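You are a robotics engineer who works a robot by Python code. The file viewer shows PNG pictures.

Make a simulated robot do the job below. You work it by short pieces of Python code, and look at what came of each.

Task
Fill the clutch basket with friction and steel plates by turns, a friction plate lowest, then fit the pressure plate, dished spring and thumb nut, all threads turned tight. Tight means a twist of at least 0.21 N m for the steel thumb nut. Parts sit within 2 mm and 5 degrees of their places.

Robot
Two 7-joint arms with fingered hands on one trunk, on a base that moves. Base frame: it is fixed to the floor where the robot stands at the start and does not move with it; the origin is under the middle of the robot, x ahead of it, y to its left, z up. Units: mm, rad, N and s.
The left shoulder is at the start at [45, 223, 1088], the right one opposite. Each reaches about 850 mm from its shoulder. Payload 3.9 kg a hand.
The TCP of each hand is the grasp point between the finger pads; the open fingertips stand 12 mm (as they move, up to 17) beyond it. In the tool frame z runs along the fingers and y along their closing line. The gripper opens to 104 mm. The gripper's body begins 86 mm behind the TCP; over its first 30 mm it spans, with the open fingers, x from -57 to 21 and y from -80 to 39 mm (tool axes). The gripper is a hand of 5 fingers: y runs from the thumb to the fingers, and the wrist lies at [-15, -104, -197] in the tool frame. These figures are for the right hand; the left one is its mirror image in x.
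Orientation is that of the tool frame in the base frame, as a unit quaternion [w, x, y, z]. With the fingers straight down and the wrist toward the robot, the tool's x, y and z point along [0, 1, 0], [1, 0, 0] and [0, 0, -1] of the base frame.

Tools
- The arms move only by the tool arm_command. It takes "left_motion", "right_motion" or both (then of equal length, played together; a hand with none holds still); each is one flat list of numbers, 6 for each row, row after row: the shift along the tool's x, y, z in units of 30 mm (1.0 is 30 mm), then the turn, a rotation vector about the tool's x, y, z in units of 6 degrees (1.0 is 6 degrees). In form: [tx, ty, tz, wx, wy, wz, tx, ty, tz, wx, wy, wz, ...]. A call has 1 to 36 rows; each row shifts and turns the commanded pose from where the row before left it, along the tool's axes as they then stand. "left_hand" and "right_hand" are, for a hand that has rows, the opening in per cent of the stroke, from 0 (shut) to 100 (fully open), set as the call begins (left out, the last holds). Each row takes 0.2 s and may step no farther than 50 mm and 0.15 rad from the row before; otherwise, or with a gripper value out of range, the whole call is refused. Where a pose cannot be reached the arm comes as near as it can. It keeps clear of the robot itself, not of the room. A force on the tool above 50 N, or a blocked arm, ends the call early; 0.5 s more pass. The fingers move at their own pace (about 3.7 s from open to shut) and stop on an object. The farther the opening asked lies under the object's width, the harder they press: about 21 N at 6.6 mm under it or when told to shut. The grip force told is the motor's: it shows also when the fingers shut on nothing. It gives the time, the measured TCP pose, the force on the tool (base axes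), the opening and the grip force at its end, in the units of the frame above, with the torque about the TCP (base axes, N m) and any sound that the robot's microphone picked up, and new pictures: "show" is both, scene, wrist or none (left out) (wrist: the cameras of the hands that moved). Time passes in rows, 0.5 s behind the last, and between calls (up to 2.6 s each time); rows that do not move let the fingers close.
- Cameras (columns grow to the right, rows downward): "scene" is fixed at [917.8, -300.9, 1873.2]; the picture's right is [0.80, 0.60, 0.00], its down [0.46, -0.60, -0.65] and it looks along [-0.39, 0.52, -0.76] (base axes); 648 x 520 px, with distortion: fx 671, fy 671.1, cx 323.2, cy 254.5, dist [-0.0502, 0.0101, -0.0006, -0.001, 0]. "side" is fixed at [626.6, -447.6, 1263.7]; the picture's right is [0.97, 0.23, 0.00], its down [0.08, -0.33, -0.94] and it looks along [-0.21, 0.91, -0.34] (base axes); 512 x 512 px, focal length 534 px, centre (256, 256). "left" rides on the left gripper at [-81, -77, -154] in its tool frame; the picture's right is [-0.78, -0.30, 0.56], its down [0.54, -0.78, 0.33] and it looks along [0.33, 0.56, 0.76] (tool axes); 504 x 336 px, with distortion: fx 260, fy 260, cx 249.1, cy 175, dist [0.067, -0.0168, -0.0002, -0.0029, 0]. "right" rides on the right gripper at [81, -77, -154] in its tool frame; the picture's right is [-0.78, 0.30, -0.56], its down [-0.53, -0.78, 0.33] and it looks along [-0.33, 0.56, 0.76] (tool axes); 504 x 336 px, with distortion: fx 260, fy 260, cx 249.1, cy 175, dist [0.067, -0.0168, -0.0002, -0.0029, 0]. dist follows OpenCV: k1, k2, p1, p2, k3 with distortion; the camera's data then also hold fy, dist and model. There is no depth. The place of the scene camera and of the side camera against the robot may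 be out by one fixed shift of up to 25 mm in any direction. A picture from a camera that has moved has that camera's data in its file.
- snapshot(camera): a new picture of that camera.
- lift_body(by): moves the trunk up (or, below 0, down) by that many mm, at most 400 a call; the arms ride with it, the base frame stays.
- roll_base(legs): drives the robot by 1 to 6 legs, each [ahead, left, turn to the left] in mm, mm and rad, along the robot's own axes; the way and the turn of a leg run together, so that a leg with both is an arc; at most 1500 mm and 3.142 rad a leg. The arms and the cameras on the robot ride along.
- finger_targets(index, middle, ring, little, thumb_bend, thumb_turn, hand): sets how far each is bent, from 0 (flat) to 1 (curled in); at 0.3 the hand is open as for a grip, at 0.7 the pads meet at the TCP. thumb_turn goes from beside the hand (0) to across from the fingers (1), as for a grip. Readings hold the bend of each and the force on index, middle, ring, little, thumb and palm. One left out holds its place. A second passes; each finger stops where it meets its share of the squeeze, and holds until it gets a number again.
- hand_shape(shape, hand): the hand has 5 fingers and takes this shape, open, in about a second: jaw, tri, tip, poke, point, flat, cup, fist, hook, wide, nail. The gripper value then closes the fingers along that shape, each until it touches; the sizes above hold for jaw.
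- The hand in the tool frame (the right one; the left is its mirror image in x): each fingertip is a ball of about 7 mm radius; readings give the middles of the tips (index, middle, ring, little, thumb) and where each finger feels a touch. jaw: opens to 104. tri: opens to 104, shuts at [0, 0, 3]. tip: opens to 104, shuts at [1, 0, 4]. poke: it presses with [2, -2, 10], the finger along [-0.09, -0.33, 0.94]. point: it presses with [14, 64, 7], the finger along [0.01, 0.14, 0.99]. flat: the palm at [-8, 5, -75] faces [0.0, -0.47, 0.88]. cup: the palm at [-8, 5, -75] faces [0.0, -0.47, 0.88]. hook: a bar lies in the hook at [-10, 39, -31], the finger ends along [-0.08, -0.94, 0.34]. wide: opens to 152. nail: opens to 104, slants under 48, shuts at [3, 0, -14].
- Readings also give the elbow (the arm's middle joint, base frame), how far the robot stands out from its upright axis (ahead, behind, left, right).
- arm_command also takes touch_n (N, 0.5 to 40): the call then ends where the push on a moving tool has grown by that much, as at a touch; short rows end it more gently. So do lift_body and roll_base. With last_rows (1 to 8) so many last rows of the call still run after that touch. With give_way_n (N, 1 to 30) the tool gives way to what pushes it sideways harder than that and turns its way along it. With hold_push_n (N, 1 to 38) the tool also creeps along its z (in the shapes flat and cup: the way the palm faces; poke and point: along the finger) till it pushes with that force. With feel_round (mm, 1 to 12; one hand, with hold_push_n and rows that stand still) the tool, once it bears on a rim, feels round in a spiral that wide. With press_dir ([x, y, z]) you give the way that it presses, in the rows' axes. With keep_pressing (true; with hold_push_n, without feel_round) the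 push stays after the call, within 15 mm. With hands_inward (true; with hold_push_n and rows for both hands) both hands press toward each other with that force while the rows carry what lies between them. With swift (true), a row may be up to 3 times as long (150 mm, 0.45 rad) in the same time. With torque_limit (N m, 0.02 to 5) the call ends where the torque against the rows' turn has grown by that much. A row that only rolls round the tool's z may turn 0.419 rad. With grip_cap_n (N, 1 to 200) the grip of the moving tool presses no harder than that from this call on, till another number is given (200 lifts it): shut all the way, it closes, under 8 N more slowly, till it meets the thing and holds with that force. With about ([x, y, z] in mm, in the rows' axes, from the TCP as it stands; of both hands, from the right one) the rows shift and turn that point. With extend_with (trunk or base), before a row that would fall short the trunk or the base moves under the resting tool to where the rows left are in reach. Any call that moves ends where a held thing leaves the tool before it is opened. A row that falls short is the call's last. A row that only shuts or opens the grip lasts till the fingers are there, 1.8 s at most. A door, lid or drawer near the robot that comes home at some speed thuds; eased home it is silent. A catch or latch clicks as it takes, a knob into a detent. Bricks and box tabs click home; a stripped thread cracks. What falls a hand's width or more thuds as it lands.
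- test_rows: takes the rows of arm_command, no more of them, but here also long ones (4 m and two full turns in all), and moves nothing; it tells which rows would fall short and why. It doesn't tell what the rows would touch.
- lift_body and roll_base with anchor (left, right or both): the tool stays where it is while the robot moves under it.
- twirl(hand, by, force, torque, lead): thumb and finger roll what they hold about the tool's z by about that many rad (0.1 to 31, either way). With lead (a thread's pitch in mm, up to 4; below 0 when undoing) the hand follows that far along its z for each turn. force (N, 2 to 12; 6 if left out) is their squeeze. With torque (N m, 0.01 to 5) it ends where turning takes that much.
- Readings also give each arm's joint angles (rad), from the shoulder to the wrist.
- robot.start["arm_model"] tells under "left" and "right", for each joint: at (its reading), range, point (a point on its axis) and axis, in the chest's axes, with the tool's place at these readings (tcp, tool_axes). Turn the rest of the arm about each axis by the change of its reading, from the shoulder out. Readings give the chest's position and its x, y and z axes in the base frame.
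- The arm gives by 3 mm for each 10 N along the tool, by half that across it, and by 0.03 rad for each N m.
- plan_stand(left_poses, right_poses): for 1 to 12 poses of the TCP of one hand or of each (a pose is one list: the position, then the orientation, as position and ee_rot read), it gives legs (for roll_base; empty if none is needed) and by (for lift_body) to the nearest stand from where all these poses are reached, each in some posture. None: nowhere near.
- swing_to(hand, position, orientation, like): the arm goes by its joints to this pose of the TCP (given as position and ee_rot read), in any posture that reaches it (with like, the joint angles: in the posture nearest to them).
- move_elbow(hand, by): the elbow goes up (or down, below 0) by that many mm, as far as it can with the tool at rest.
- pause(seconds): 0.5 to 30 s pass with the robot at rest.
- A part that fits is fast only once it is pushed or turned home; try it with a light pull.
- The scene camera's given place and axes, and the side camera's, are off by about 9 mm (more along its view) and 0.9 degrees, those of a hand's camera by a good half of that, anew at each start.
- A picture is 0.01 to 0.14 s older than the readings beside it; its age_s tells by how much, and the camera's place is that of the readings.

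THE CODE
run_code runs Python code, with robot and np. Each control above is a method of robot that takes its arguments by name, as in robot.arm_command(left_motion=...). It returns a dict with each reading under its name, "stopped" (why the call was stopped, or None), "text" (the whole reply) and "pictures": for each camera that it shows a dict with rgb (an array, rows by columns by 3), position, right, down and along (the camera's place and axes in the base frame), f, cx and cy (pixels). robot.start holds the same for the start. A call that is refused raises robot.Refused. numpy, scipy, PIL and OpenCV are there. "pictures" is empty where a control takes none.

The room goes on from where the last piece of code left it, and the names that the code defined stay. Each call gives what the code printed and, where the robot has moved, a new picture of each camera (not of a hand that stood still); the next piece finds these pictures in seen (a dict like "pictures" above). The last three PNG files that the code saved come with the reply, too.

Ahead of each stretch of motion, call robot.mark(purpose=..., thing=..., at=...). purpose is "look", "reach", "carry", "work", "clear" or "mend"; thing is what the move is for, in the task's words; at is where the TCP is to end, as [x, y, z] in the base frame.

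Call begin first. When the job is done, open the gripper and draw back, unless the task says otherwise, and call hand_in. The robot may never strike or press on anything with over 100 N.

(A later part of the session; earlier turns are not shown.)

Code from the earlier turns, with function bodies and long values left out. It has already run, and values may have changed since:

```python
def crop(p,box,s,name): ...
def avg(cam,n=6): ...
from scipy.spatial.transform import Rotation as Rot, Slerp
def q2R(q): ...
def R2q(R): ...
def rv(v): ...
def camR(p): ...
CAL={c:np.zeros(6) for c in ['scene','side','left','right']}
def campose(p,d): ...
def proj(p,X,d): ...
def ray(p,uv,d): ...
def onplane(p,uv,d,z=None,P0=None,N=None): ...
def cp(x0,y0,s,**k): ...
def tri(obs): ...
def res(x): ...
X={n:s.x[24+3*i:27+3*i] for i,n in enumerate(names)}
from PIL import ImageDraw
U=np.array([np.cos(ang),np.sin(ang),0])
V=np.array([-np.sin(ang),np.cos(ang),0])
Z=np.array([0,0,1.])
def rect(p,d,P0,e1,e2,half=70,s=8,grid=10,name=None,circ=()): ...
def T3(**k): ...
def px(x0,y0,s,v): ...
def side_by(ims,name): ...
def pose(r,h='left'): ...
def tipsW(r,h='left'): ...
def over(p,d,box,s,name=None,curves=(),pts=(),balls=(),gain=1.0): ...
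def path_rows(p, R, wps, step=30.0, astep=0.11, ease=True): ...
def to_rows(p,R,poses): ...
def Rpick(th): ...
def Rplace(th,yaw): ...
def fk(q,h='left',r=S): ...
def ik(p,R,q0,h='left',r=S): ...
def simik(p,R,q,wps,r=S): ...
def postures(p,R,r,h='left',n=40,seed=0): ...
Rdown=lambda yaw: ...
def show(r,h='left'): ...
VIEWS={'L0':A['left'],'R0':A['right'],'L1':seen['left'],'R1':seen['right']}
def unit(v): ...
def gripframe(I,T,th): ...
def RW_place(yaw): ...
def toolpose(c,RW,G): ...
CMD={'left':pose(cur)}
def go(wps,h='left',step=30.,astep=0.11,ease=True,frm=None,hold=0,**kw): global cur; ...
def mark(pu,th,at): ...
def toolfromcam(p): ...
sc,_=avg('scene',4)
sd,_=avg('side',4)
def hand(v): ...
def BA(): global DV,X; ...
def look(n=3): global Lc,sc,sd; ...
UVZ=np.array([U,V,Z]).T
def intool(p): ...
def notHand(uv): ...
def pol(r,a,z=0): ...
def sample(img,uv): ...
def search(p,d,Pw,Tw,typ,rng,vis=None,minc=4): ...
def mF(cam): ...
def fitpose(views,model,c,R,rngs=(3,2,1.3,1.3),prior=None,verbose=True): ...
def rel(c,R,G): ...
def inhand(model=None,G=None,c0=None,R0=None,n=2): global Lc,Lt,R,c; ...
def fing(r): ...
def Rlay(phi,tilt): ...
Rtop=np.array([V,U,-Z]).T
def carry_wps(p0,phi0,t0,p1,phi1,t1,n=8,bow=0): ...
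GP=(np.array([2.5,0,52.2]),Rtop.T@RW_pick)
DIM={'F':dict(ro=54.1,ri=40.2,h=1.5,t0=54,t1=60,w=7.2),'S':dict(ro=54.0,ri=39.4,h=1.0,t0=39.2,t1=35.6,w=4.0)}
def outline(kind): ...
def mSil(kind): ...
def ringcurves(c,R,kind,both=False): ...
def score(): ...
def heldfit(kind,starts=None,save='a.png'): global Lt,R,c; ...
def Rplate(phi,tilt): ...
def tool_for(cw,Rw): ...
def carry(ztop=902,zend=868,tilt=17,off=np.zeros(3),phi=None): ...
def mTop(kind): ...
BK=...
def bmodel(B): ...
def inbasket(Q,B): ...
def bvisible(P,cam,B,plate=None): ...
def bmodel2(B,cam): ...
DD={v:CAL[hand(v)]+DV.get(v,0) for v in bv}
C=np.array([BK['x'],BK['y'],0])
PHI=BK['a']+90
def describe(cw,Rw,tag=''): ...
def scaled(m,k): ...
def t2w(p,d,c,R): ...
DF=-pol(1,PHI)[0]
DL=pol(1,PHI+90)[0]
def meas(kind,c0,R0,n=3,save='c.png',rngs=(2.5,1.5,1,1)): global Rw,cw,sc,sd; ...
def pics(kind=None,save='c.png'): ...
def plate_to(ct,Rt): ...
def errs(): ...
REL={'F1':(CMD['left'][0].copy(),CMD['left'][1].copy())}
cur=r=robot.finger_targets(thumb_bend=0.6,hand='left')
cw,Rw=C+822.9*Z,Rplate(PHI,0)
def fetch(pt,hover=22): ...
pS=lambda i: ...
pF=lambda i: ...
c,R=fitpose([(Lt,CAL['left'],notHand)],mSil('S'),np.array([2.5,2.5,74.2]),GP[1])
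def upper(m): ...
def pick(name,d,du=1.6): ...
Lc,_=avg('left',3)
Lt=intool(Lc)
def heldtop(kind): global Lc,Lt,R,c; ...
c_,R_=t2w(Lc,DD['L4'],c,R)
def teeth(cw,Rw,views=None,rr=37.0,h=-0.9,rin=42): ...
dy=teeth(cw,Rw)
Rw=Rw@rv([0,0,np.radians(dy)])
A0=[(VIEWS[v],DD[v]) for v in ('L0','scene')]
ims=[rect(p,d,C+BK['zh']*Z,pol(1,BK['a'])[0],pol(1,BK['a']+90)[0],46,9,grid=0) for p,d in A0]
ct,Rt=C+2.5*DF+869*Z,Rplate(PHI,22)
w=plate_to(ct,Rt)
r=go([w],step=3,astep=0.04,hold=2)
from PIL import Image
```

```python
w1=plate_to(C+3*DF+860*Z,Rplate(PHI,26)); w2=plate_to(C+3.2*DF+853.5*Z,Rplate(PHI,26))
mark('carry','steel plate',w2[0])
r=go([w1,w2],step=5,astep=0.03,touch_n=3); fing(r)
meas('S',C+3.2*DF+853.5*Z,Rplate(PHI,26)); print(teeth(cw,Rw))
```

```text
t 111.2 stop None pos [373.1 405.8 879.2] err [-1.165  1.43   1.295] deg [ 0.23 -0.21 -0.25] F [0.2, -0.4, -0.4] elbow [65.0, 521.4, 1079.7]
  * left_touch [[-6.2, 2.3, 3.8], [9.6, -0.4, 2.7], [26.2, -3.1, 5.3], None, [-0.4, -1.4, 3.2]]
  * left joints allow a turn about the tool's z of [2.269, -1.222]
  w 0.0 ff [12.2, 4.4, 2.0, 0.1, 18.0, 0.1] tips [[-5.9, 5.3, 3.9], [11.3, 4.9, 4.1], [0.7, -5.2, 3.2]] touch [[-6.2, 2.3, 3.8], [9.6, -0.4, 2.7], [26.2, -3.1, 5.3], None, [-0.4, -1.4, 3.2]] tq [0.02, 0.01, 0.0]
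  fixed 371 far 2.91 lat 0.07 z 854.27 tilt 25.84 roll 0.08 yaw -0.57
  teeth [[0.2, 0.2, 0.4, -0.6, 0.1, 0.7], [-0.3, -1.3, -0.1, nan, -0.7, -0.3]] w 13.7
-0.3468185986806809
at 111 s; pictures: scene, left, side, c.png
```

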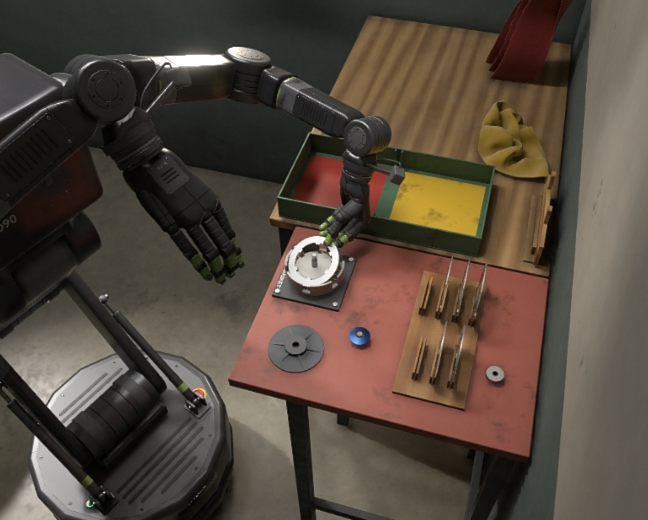

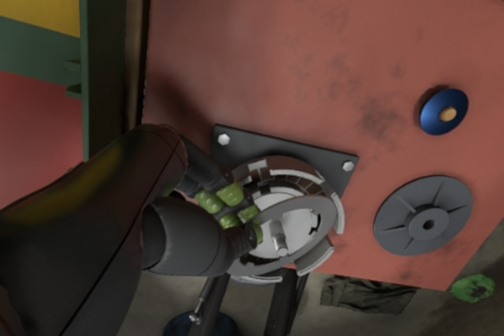

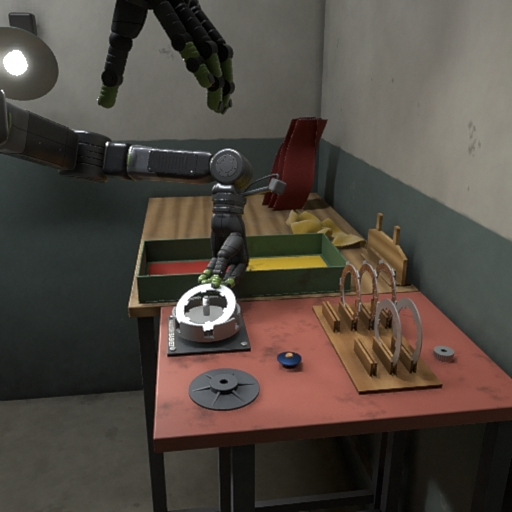

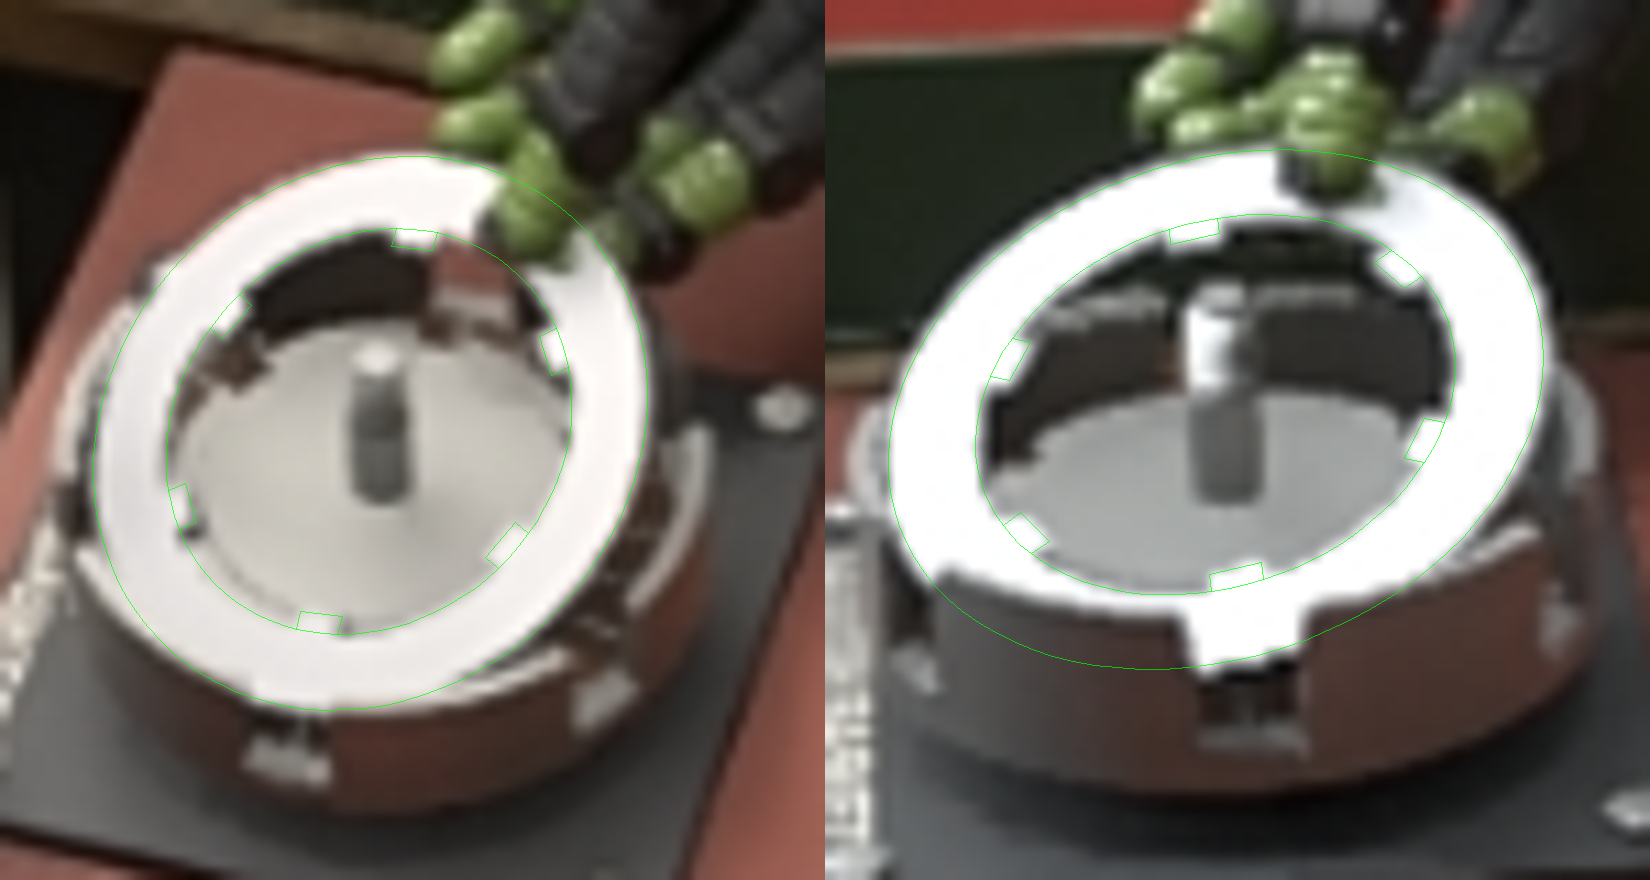

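```python
Lc,_=avg('left',4)
over(Lc,DD['L4'],(235,175,350,285),12,'a.png')
```

```text
at 111 s; pictures: a.png
```

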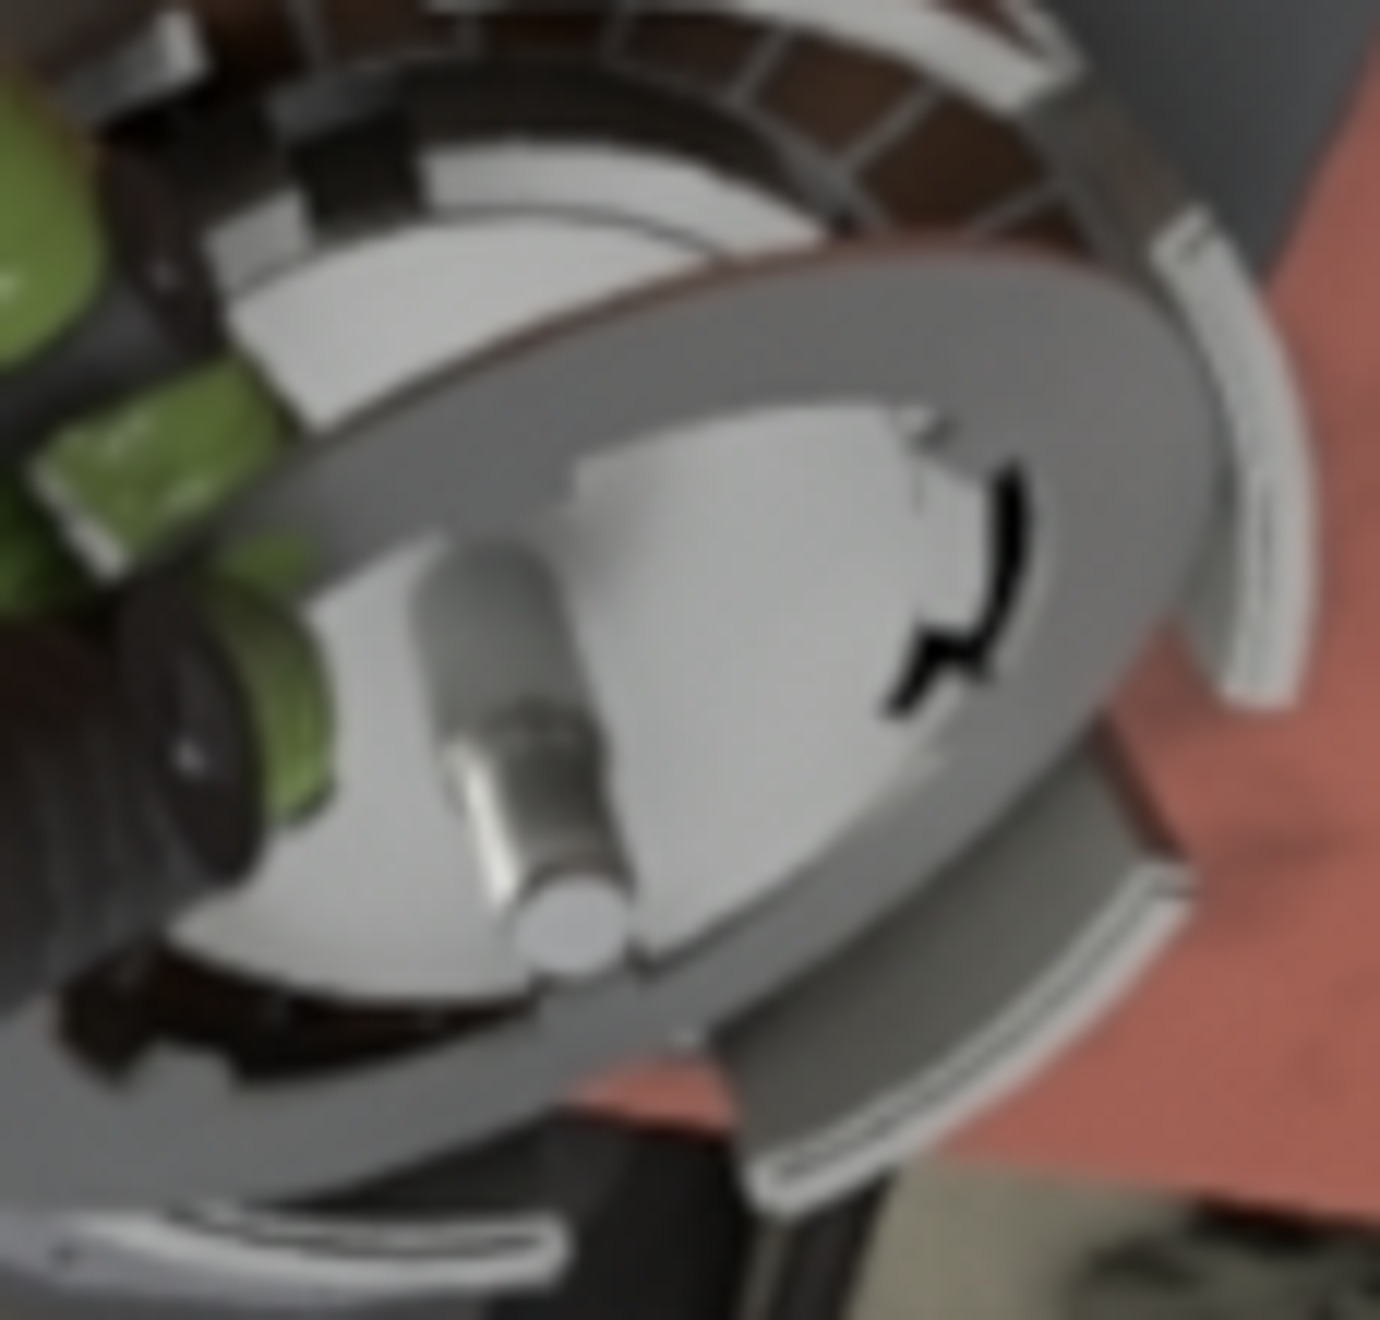

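```python
Rw=Rw@rv([0,0,np.radians(-0.2)]); print(errs())
w2=plate_to(C+3.6*DF+850.5*Z,Rplate(PHI,25.8))
r=go([w2],step=2,astep=0.03,touch_n=3); fing(r)
meas('S',C+3.6*DF+850.8*Z,Rplate(PHI,25.8)); print(teeth(cw,Rw))
Lc,_=avg('left',4); over(Lc,DD['L4'],(235,175,350,285),10,'a.png');
```

```text
(np.float64(2.914807938711479), np.float64(0.06846952781661525), np.float64(-0.3737562192485484))
t 112.0 stop None pos [373.3 402.8 874.9] err [-0.631 -0.965  0.798] deg [ 0.16 -0.08 -0.09] F [0.3, 0.2, -0.5] elbow [63.5, 521.6, 1077.0]
  * left_touch [[-5.7, 1.5, 3.4], [9.6, -0.8, 2.9], [26.3, -2.9, 5.2], None, [-0.6, -0.5, 3.7]]
  * left joints allow a turn about the tool's z of [2.269, -1.222]
  w 0.0 ff [12.2, 4.3, 1.9, 0.0, 17.9, 0.0] tips [[-5.9, 5.3, 3.9], [11.3, 4.9, 4.1], [0.7, -5.2, 3.2]] touch [[-5.7, 1.5, 3.4], [9.6, -0.8, 2.9], [26.3, -2.9, 5.2], None, [-0.6, -0.5, 3.7]] tq [0.01, -0.04, 0.01]
  fixed 364 far 4.20 lat -0.05 z 849.99 tilt 26.10 roll 0.06 yaw 0.03
  teeth [[nan, 0.3, -0.2, -0.6, 0.4, 0.6], [0.4, -1.4, 0.1, 0.4, -1.3, 0.0]] w 13.6
-0.2372275066489465
at 112 s; pictures: scene, left, side, c.png, a.png
```

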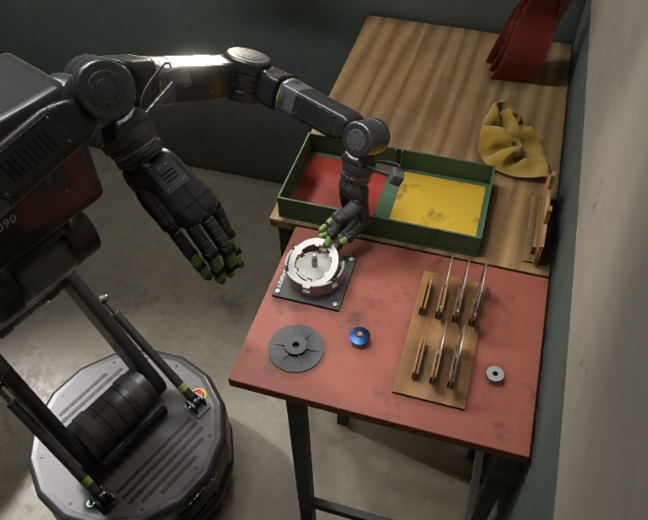

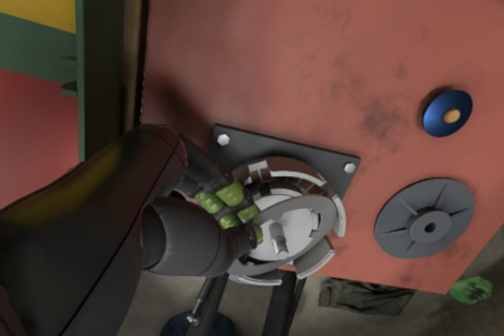

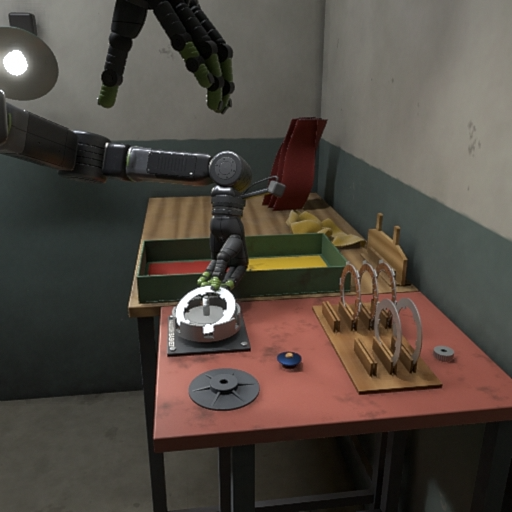

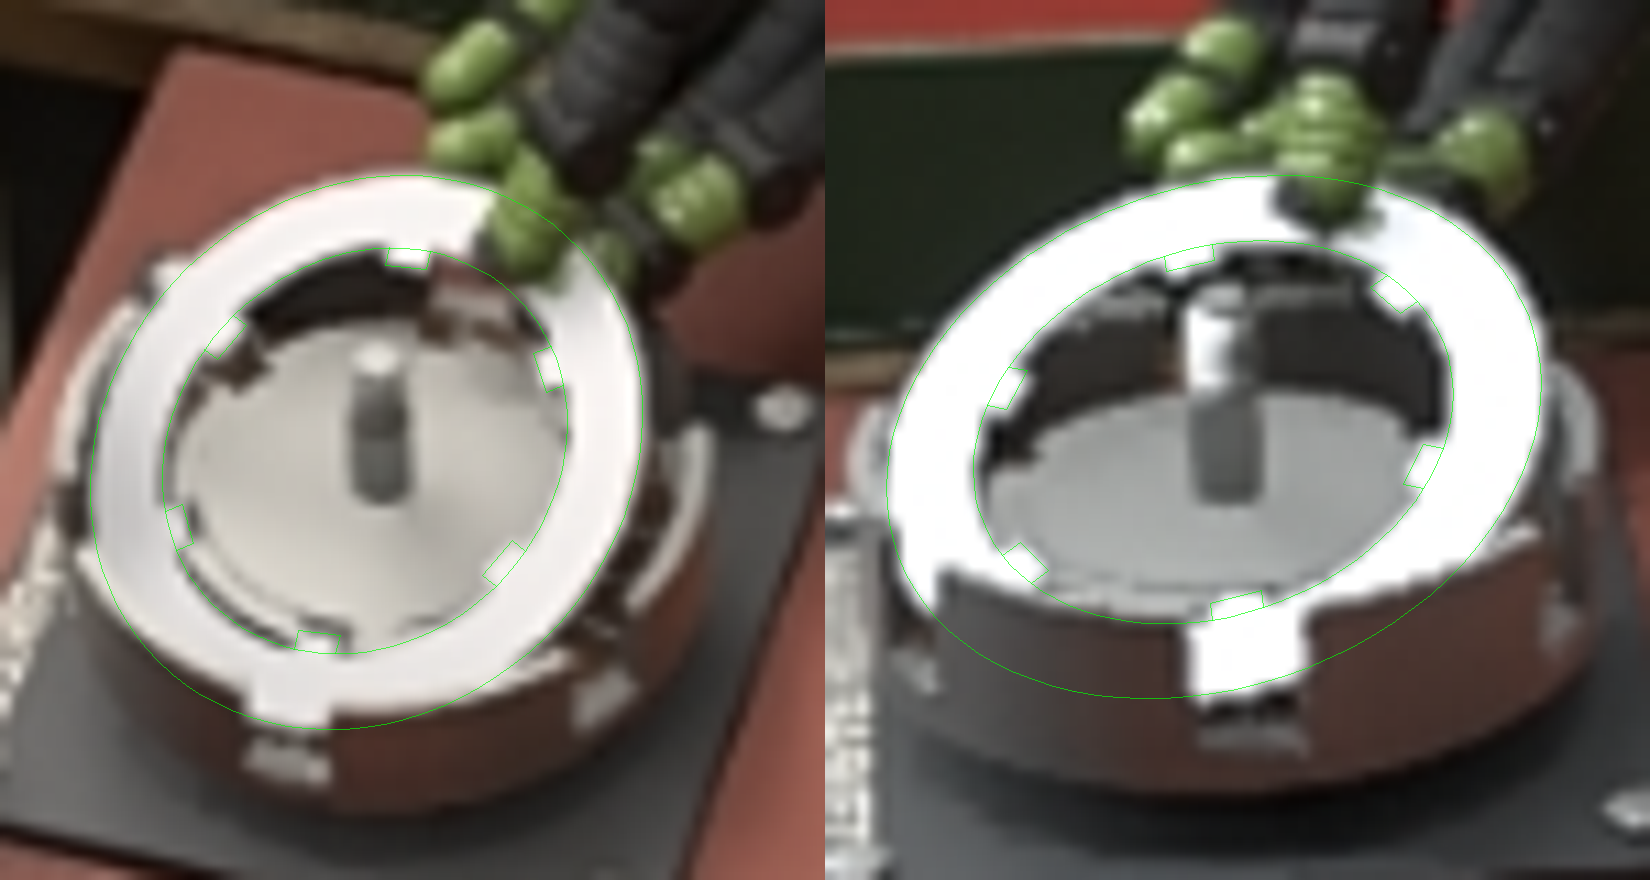

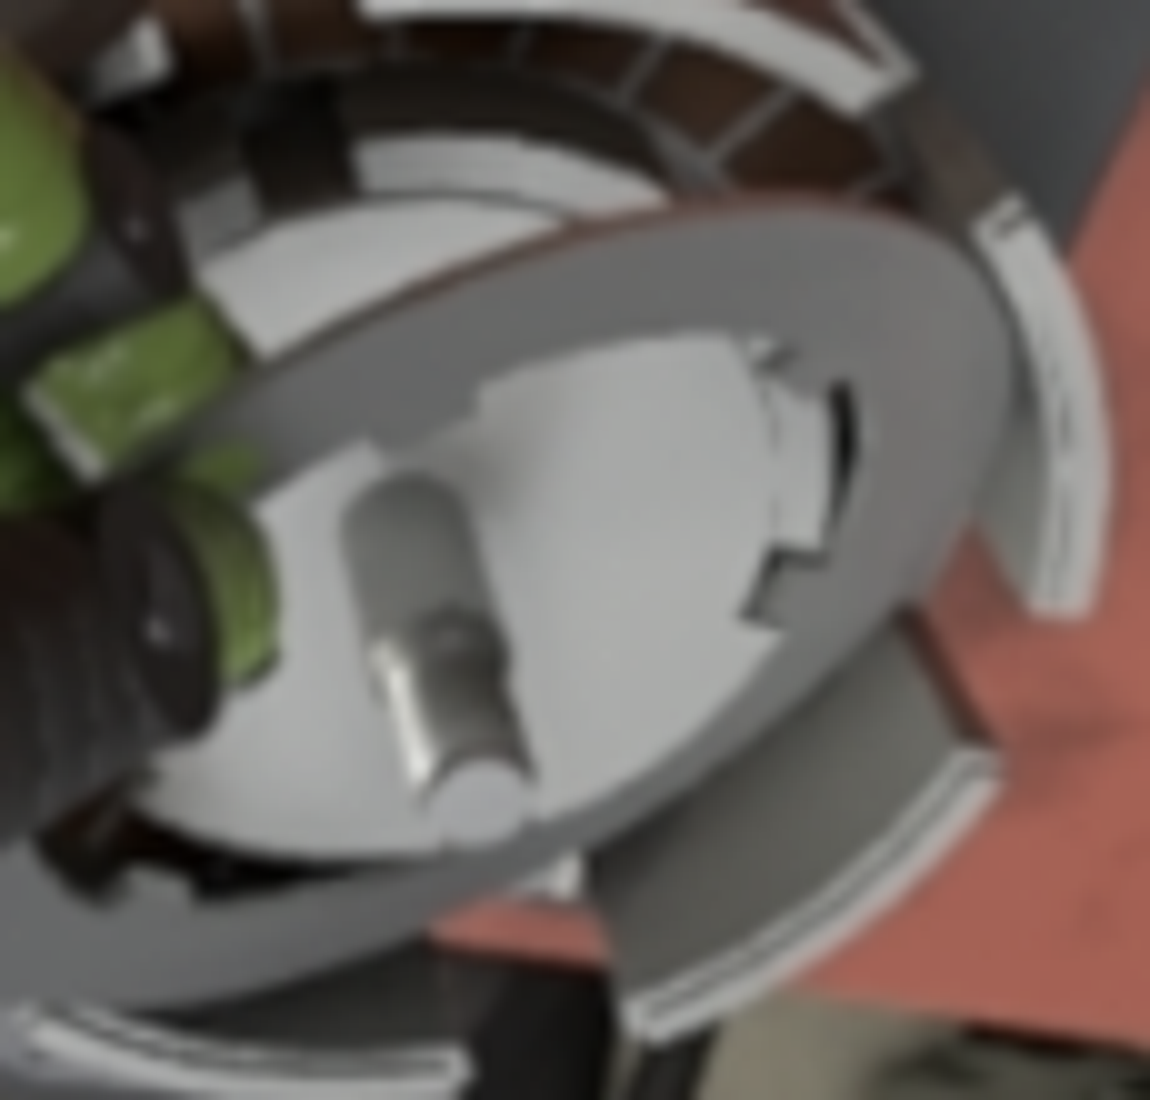

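```python
p_,R_=CMD['left']
r=go([(p_-1.2*DF-0.3*Z,R_)],step=2); fing(r)
REL['S1']=CMD['left']; p_,R_=CMD['left']
mark('clear','steel plate',p_-24*DF-3*Z)
r=robot.finger_targets(thumb_bend=0.6,hand='left'); fing(r)
meas('S',C+3.6*DF+849*Z,Rplate(PHI,26.5),save='b.png')
r=go([(p_-5*DF+0.5*Z,R_),(p_-16*DF-4*Z,R_),(p_-24*DF-3*Z,R_)],step=5); fing(r)
look(3); cw,Rw=C+825.4*Z,Rplate(PHI,0); pics('S'); over(Lc,DD['L4'],(235,165,370,285),9,'a.png');
```

```text
t 112.3 stop None pos [373.4 402.8 874.7] err [-0.716 -2.151  0.898] deg [ 0.27 -0.06 -0.25] F [-0.5, 1.0, -0.9] elbow [63.5, 521.6, 1077.0]
  * left_touch [[-5.4, 1.8, 4.3], [10.2, -0.6, 2.4], [26.3, -3.3, 4.7], None, [-0.1, -0.9, 2.7]]
  * left joints allow a turn about the tool's z of [2.269, -1.222]
  w 0.0 ff [12.1, 4.4, 2.0, 0.0, 17.9, 0.0] tips [[-5.9, 5.3, 3.9], [11.3, 4.9, 4.1], [0.7, -5.2, 3.2]] touch [[-5.4, 1.8, 4.3], [10.2, -0.6, 2.4], [26.3, -3.3, 4.7], None, [-0.1, -0.9, 2.7]] tq [0.02, 0.0, 0.01]
  w 11.4 ff [0.3, 0.0, 0.0, 0.0, 0.0, 0.0] tips [[-5.4, 6.5, 3.6], [11.3, 4.9, 4.1], [0.7, -19.0, 2.9]] touch None tq [0.01, 0.03, -0.02]
  fixed 362 far 4.38 lat -0.01 z 849.42 tilt 28.03 roll -0.26 yaw -0.05
t 115.0 stop None pos [377.6 429.2 868.6] err [-0.23   0.538 -2.202] deg [ 0.16 -0.08 -0.09] F [-0.3, -0.9, 0.2] elbow [69.5, 520.4, 1077.9]
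  * left joints allow a turn about the tool's z of [2.094, -1.047]
  w 13.2 ff [0.0, 0.1, 0.0, 0.0, 0.0, 0.0] tips [[-5.4, 6.5, 3.6], [11.3, 4.9, 4.1], [1.7, -21.3, 2.7]] touch None tq [0.01, -0.01, 0.01]
at 115 s; pictures: scene, left, side, b.png, c.png, a.png
```

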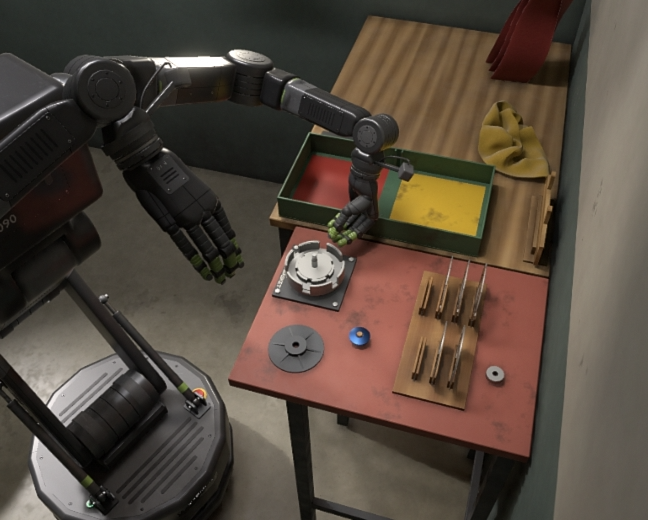

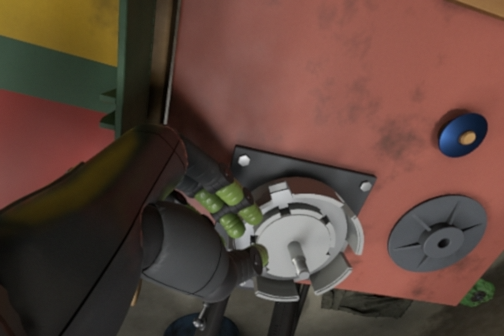

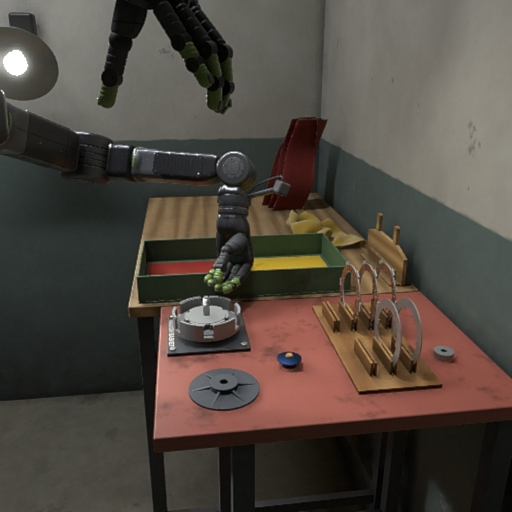

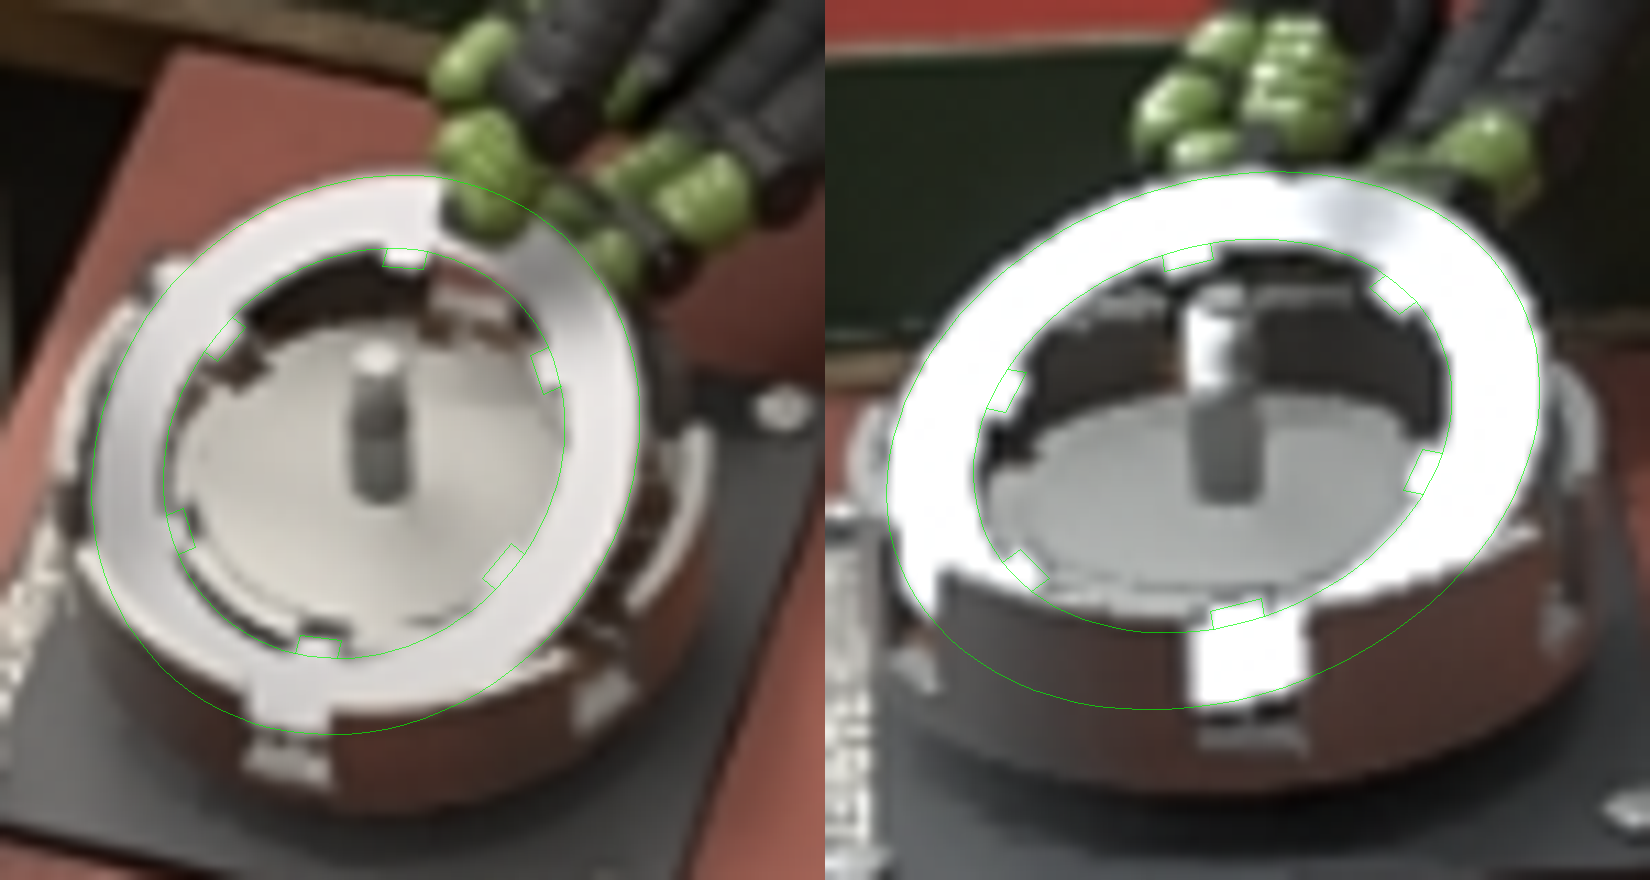

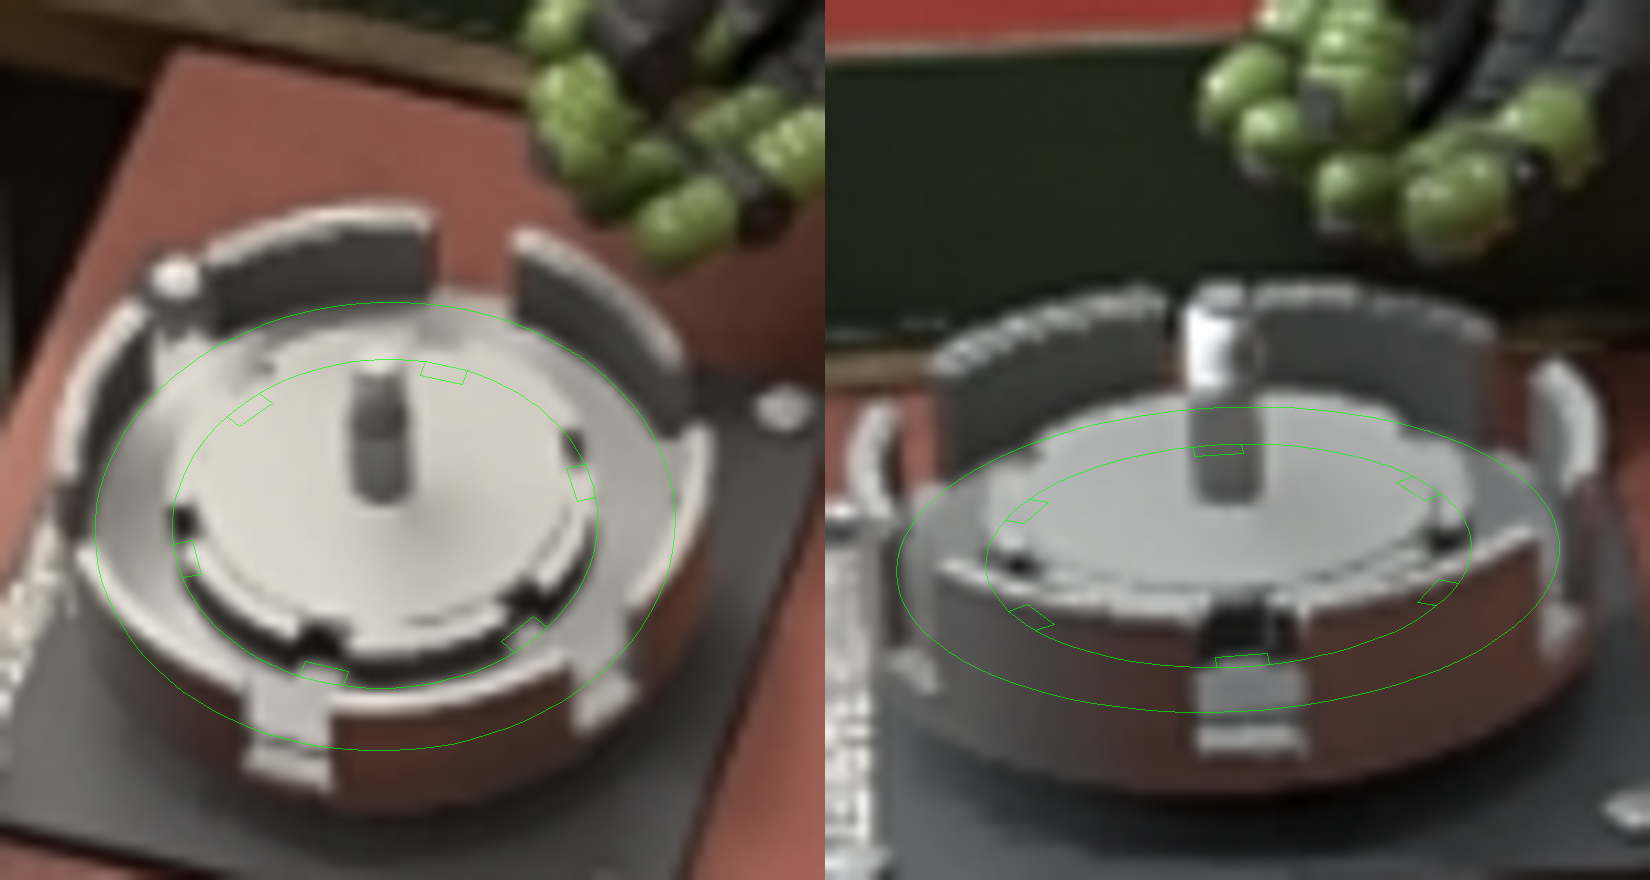

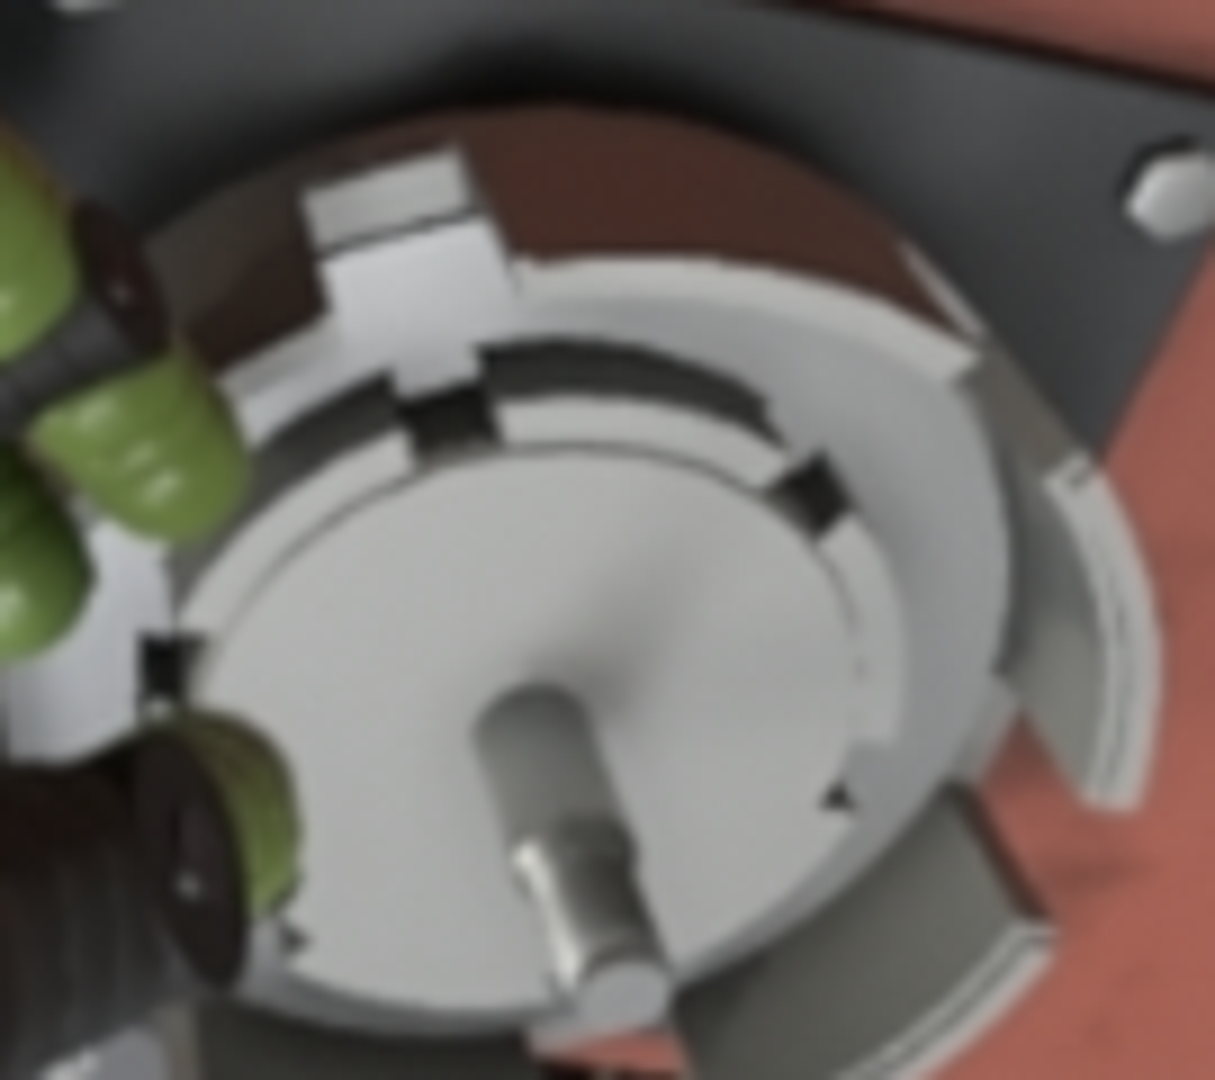

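```python
print(DIM)
print(pF(1)@UVZ if UVZ.shape==(3,3) else None, UVZ)
RK={}
for kind,i in (('F',1),('F',2),('F',3),('S',1),('S',2)):
    c0=((699.8+32.4*i+1.8)*U+210.3*V+862.3*Z) if kind=='F' else ((716+32.4*i+1.8)*U+65.6*V+859.2*Z)
    R0=rv(V*np.radians(2))@Rtop@GP[1]
    c1,R1=fitpose([(sc,DD['scene'],None),(sd,DD['side'],None)],mSil(kind),c0,R0,rngs=(2,1.5,1,1),verbose=False)
    RK[kind,i]=(c1,R1); top=c1-R1[:,0]*47
    print(kind,i,c1@U,c1@V,c1[2],np.degrees(Rot.from_matrix((Rtop@GP[1]).T@R1).as_rotvec()),'top',top@U,top@V,top[2])
cu=sum([ringcurves(*RK[k],k[0]) for k in RK],[])
side_by([over(sc,DD['scene'],(400,245,510,400),6,curves=cu),over(sd,DD['side'],(320,250,440,385),7,curves=cu)],'c.png')
```

```text
{'F': {'ro': 54.1, 'ri': 40.2, 'h': 1.5, 't0': 54, 't1': 60, 'w': 7.2}, 'S': {'ro': 53.5, 'ri': 39.2, 'h': 0.9, 't0': 39.0, 't1': 35.5, 'w': 4.1}}
[732.2 207.8 914.5] [[ 0.933 -0.361  0.   ]
 [ 0.361  0.933  0.   ]
 [ 0.     0.     1.   ]]
F 1 734.0396774565723 209.87461519350035 861.7619180582888 [ 0.458  1.856 -0.957] top 735.5646974090191 210.65375156450938 908.730708341412
F 2 765.9925879621535 209.51705774891812 861.9672976786485 [-0.289  1.997 -2.071] top 767.6261582000687 211.21963057138962 908.9080336556437
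F 3 798.745237858866 209.7046045854616 863.4058868283422 [0.302 1.297 0.32 ] top 799.8086418606771 209.43910941779814 910.393105135504
S 1 750.0256030808097 63.91021665448651 859.4800911185649 [ 0.211  1.774 -0.714] top 751.4820148264587 64.49343666453417 906.4538999831548
S 2 782.310732928374 64.96427178642091 859.0404519355982 [-0.348  1.803 -0.164] top 783.7890851733599 65.1034054279077 906.0169898717802
at 115 s; pictures: c.png
```

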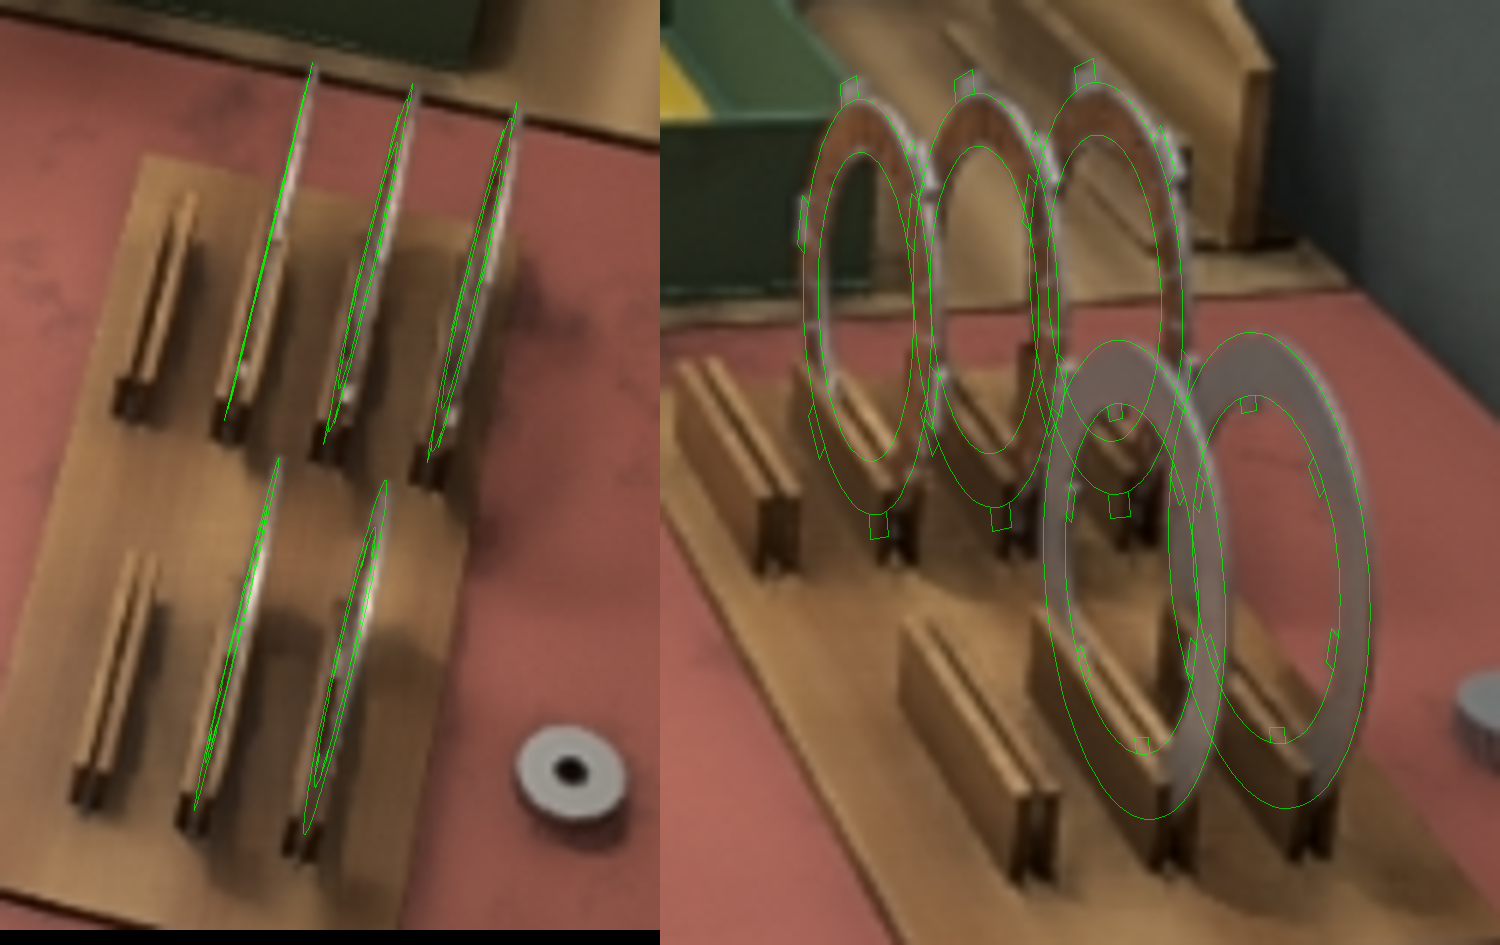

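```python
def test(wps,h='left',step=24,astep=0.11,frm=None):
    p,R_=frm if frm is not None else CMD[h]
    t=robot.test_rows(**{h+'_motion':to_rows(p,R_,path_rows(p,R_,wps,step,astep))}); print(t['text'][:600]); return t
w=fetch(pF(1)-1.2*U); t=test(w+[(pF(1),Rtop)])
```

```text
every row is in reach
left fingertips at the last pose, as now bent (base frame): [[616.0, 454.0, 911.0], [608.0, 470.0, 911.0], [597.0, 482.0, 917.0], [595.0, 498.0, 927.0], [587.0, 452.0, 912.0]]
at 115 s; pictures: scene, side
```

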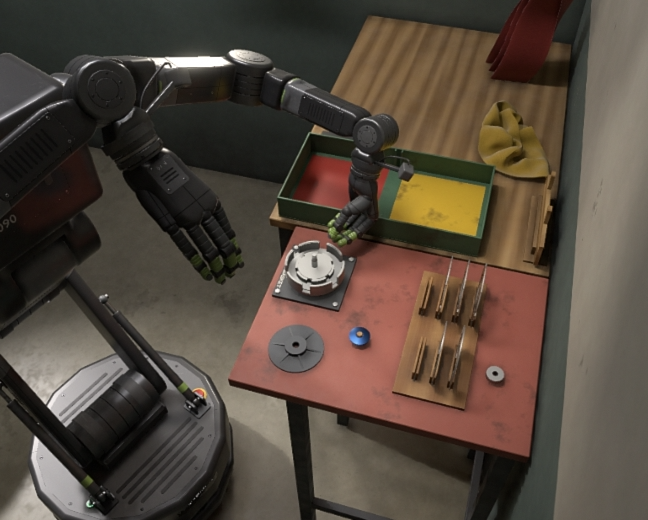

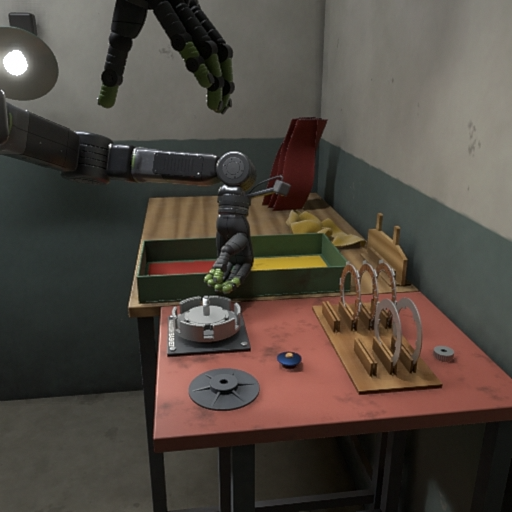

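```python
mark('reach','friction plate',pF(1))
r=go(w,step=24,astep=0.11,left_hand=8.5); fing(r)
def hoverchk(kind,i):
    global Lt
    look(3); Lt=intool(Lc); p,Q=pose(cur); c1,R1=RK[kind,i]; best=[]
    for dz in (0,2,4):
      for dx in (-2,0,2):
        for dy in (-1.5,1.5):
            c_,R_=fitpose([(Lt,CAL['left'],notHand)],mSil(kind),Q.T@(c1-p)+[dx,dy,-dz],Q.T@R1,rngs=(3,2,1.3,1.2),verbose=False); fitpose.c,fitpose.R=c_,R_; best.append((score(),c_,R_))
    best.sort(key=lambda b:-b[0])
    print('pred',Q.T@(c1-p))
    for b in best[:3]: print('  rack',b[0],b[1],'top',b[1]-47*b[2][:,0],np.degrees(Rot.from_matrix(b[2]@GP[1].T).as_rotvec()))
    T=tipsW(cur); print('tips UVZ',(T@UVZ).round(1))
    u=proj(sd,p[None],DD['side'])[0].astype(int); v=proj(sc,p[None],DD['scene'])[0].astype(int)
    side_by([over(Lt,CAL['left'],(200,150,380,310),5,curves=ringcurves(*best[0][1:],kind),gain=1.5),over(sd,DD['side'],(u[0]-30,u[1]-35,u[0]+40,u[1]+45),10,gain=1.5)],'c.png')
hoverchk('F',1)
```

```text
t 118.4 stop None pos [606.2 456.4 936.3] err [-0.583 -1.155 -0.2  ] deg [0.22 0.12 0.04] F [0.4, -0.4, 0.9] elbow [205.0, 456.7, 1076.3]
  * left joints allow a turn about the tool's z of [1.222, -1.571]
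  w 13.5 ff [0.0, 0.1, 0.0, 0.0, 0.0, 0.0] tips [[-5.6, 12.8, 4.7], [12.1, 14.2, 4.3], [0.0, -13.2, 2.3]] touch None tq [0.03, 0.0, -0.02]
pred [ 2.609  4.047 74.548]
  rack 111 [ 3.552  4.    76.942] top [ 3.739  5.23  29.958] [ 1.499 -0.236  0.651]
  rack 110 [ 3.583  4.054 77.082] top [ 3.792  5.287 30.099] [ 1.501 -0.263  0.652]
  rack 110 [ 3.5    4.312 77.792] top [ 4.007  5.575 30.812] [ 1.535 -0.629  0.807]
tips UVZ [[742.8 201.4 931.6]
 [744.2 219.1 932. ]
 [743.6 235.3 936.1]
 [746.7 250.2 948.7]
 [716.8 206.9 934. ]]
at 118 s; pictures: scene, left, side, c.png
```

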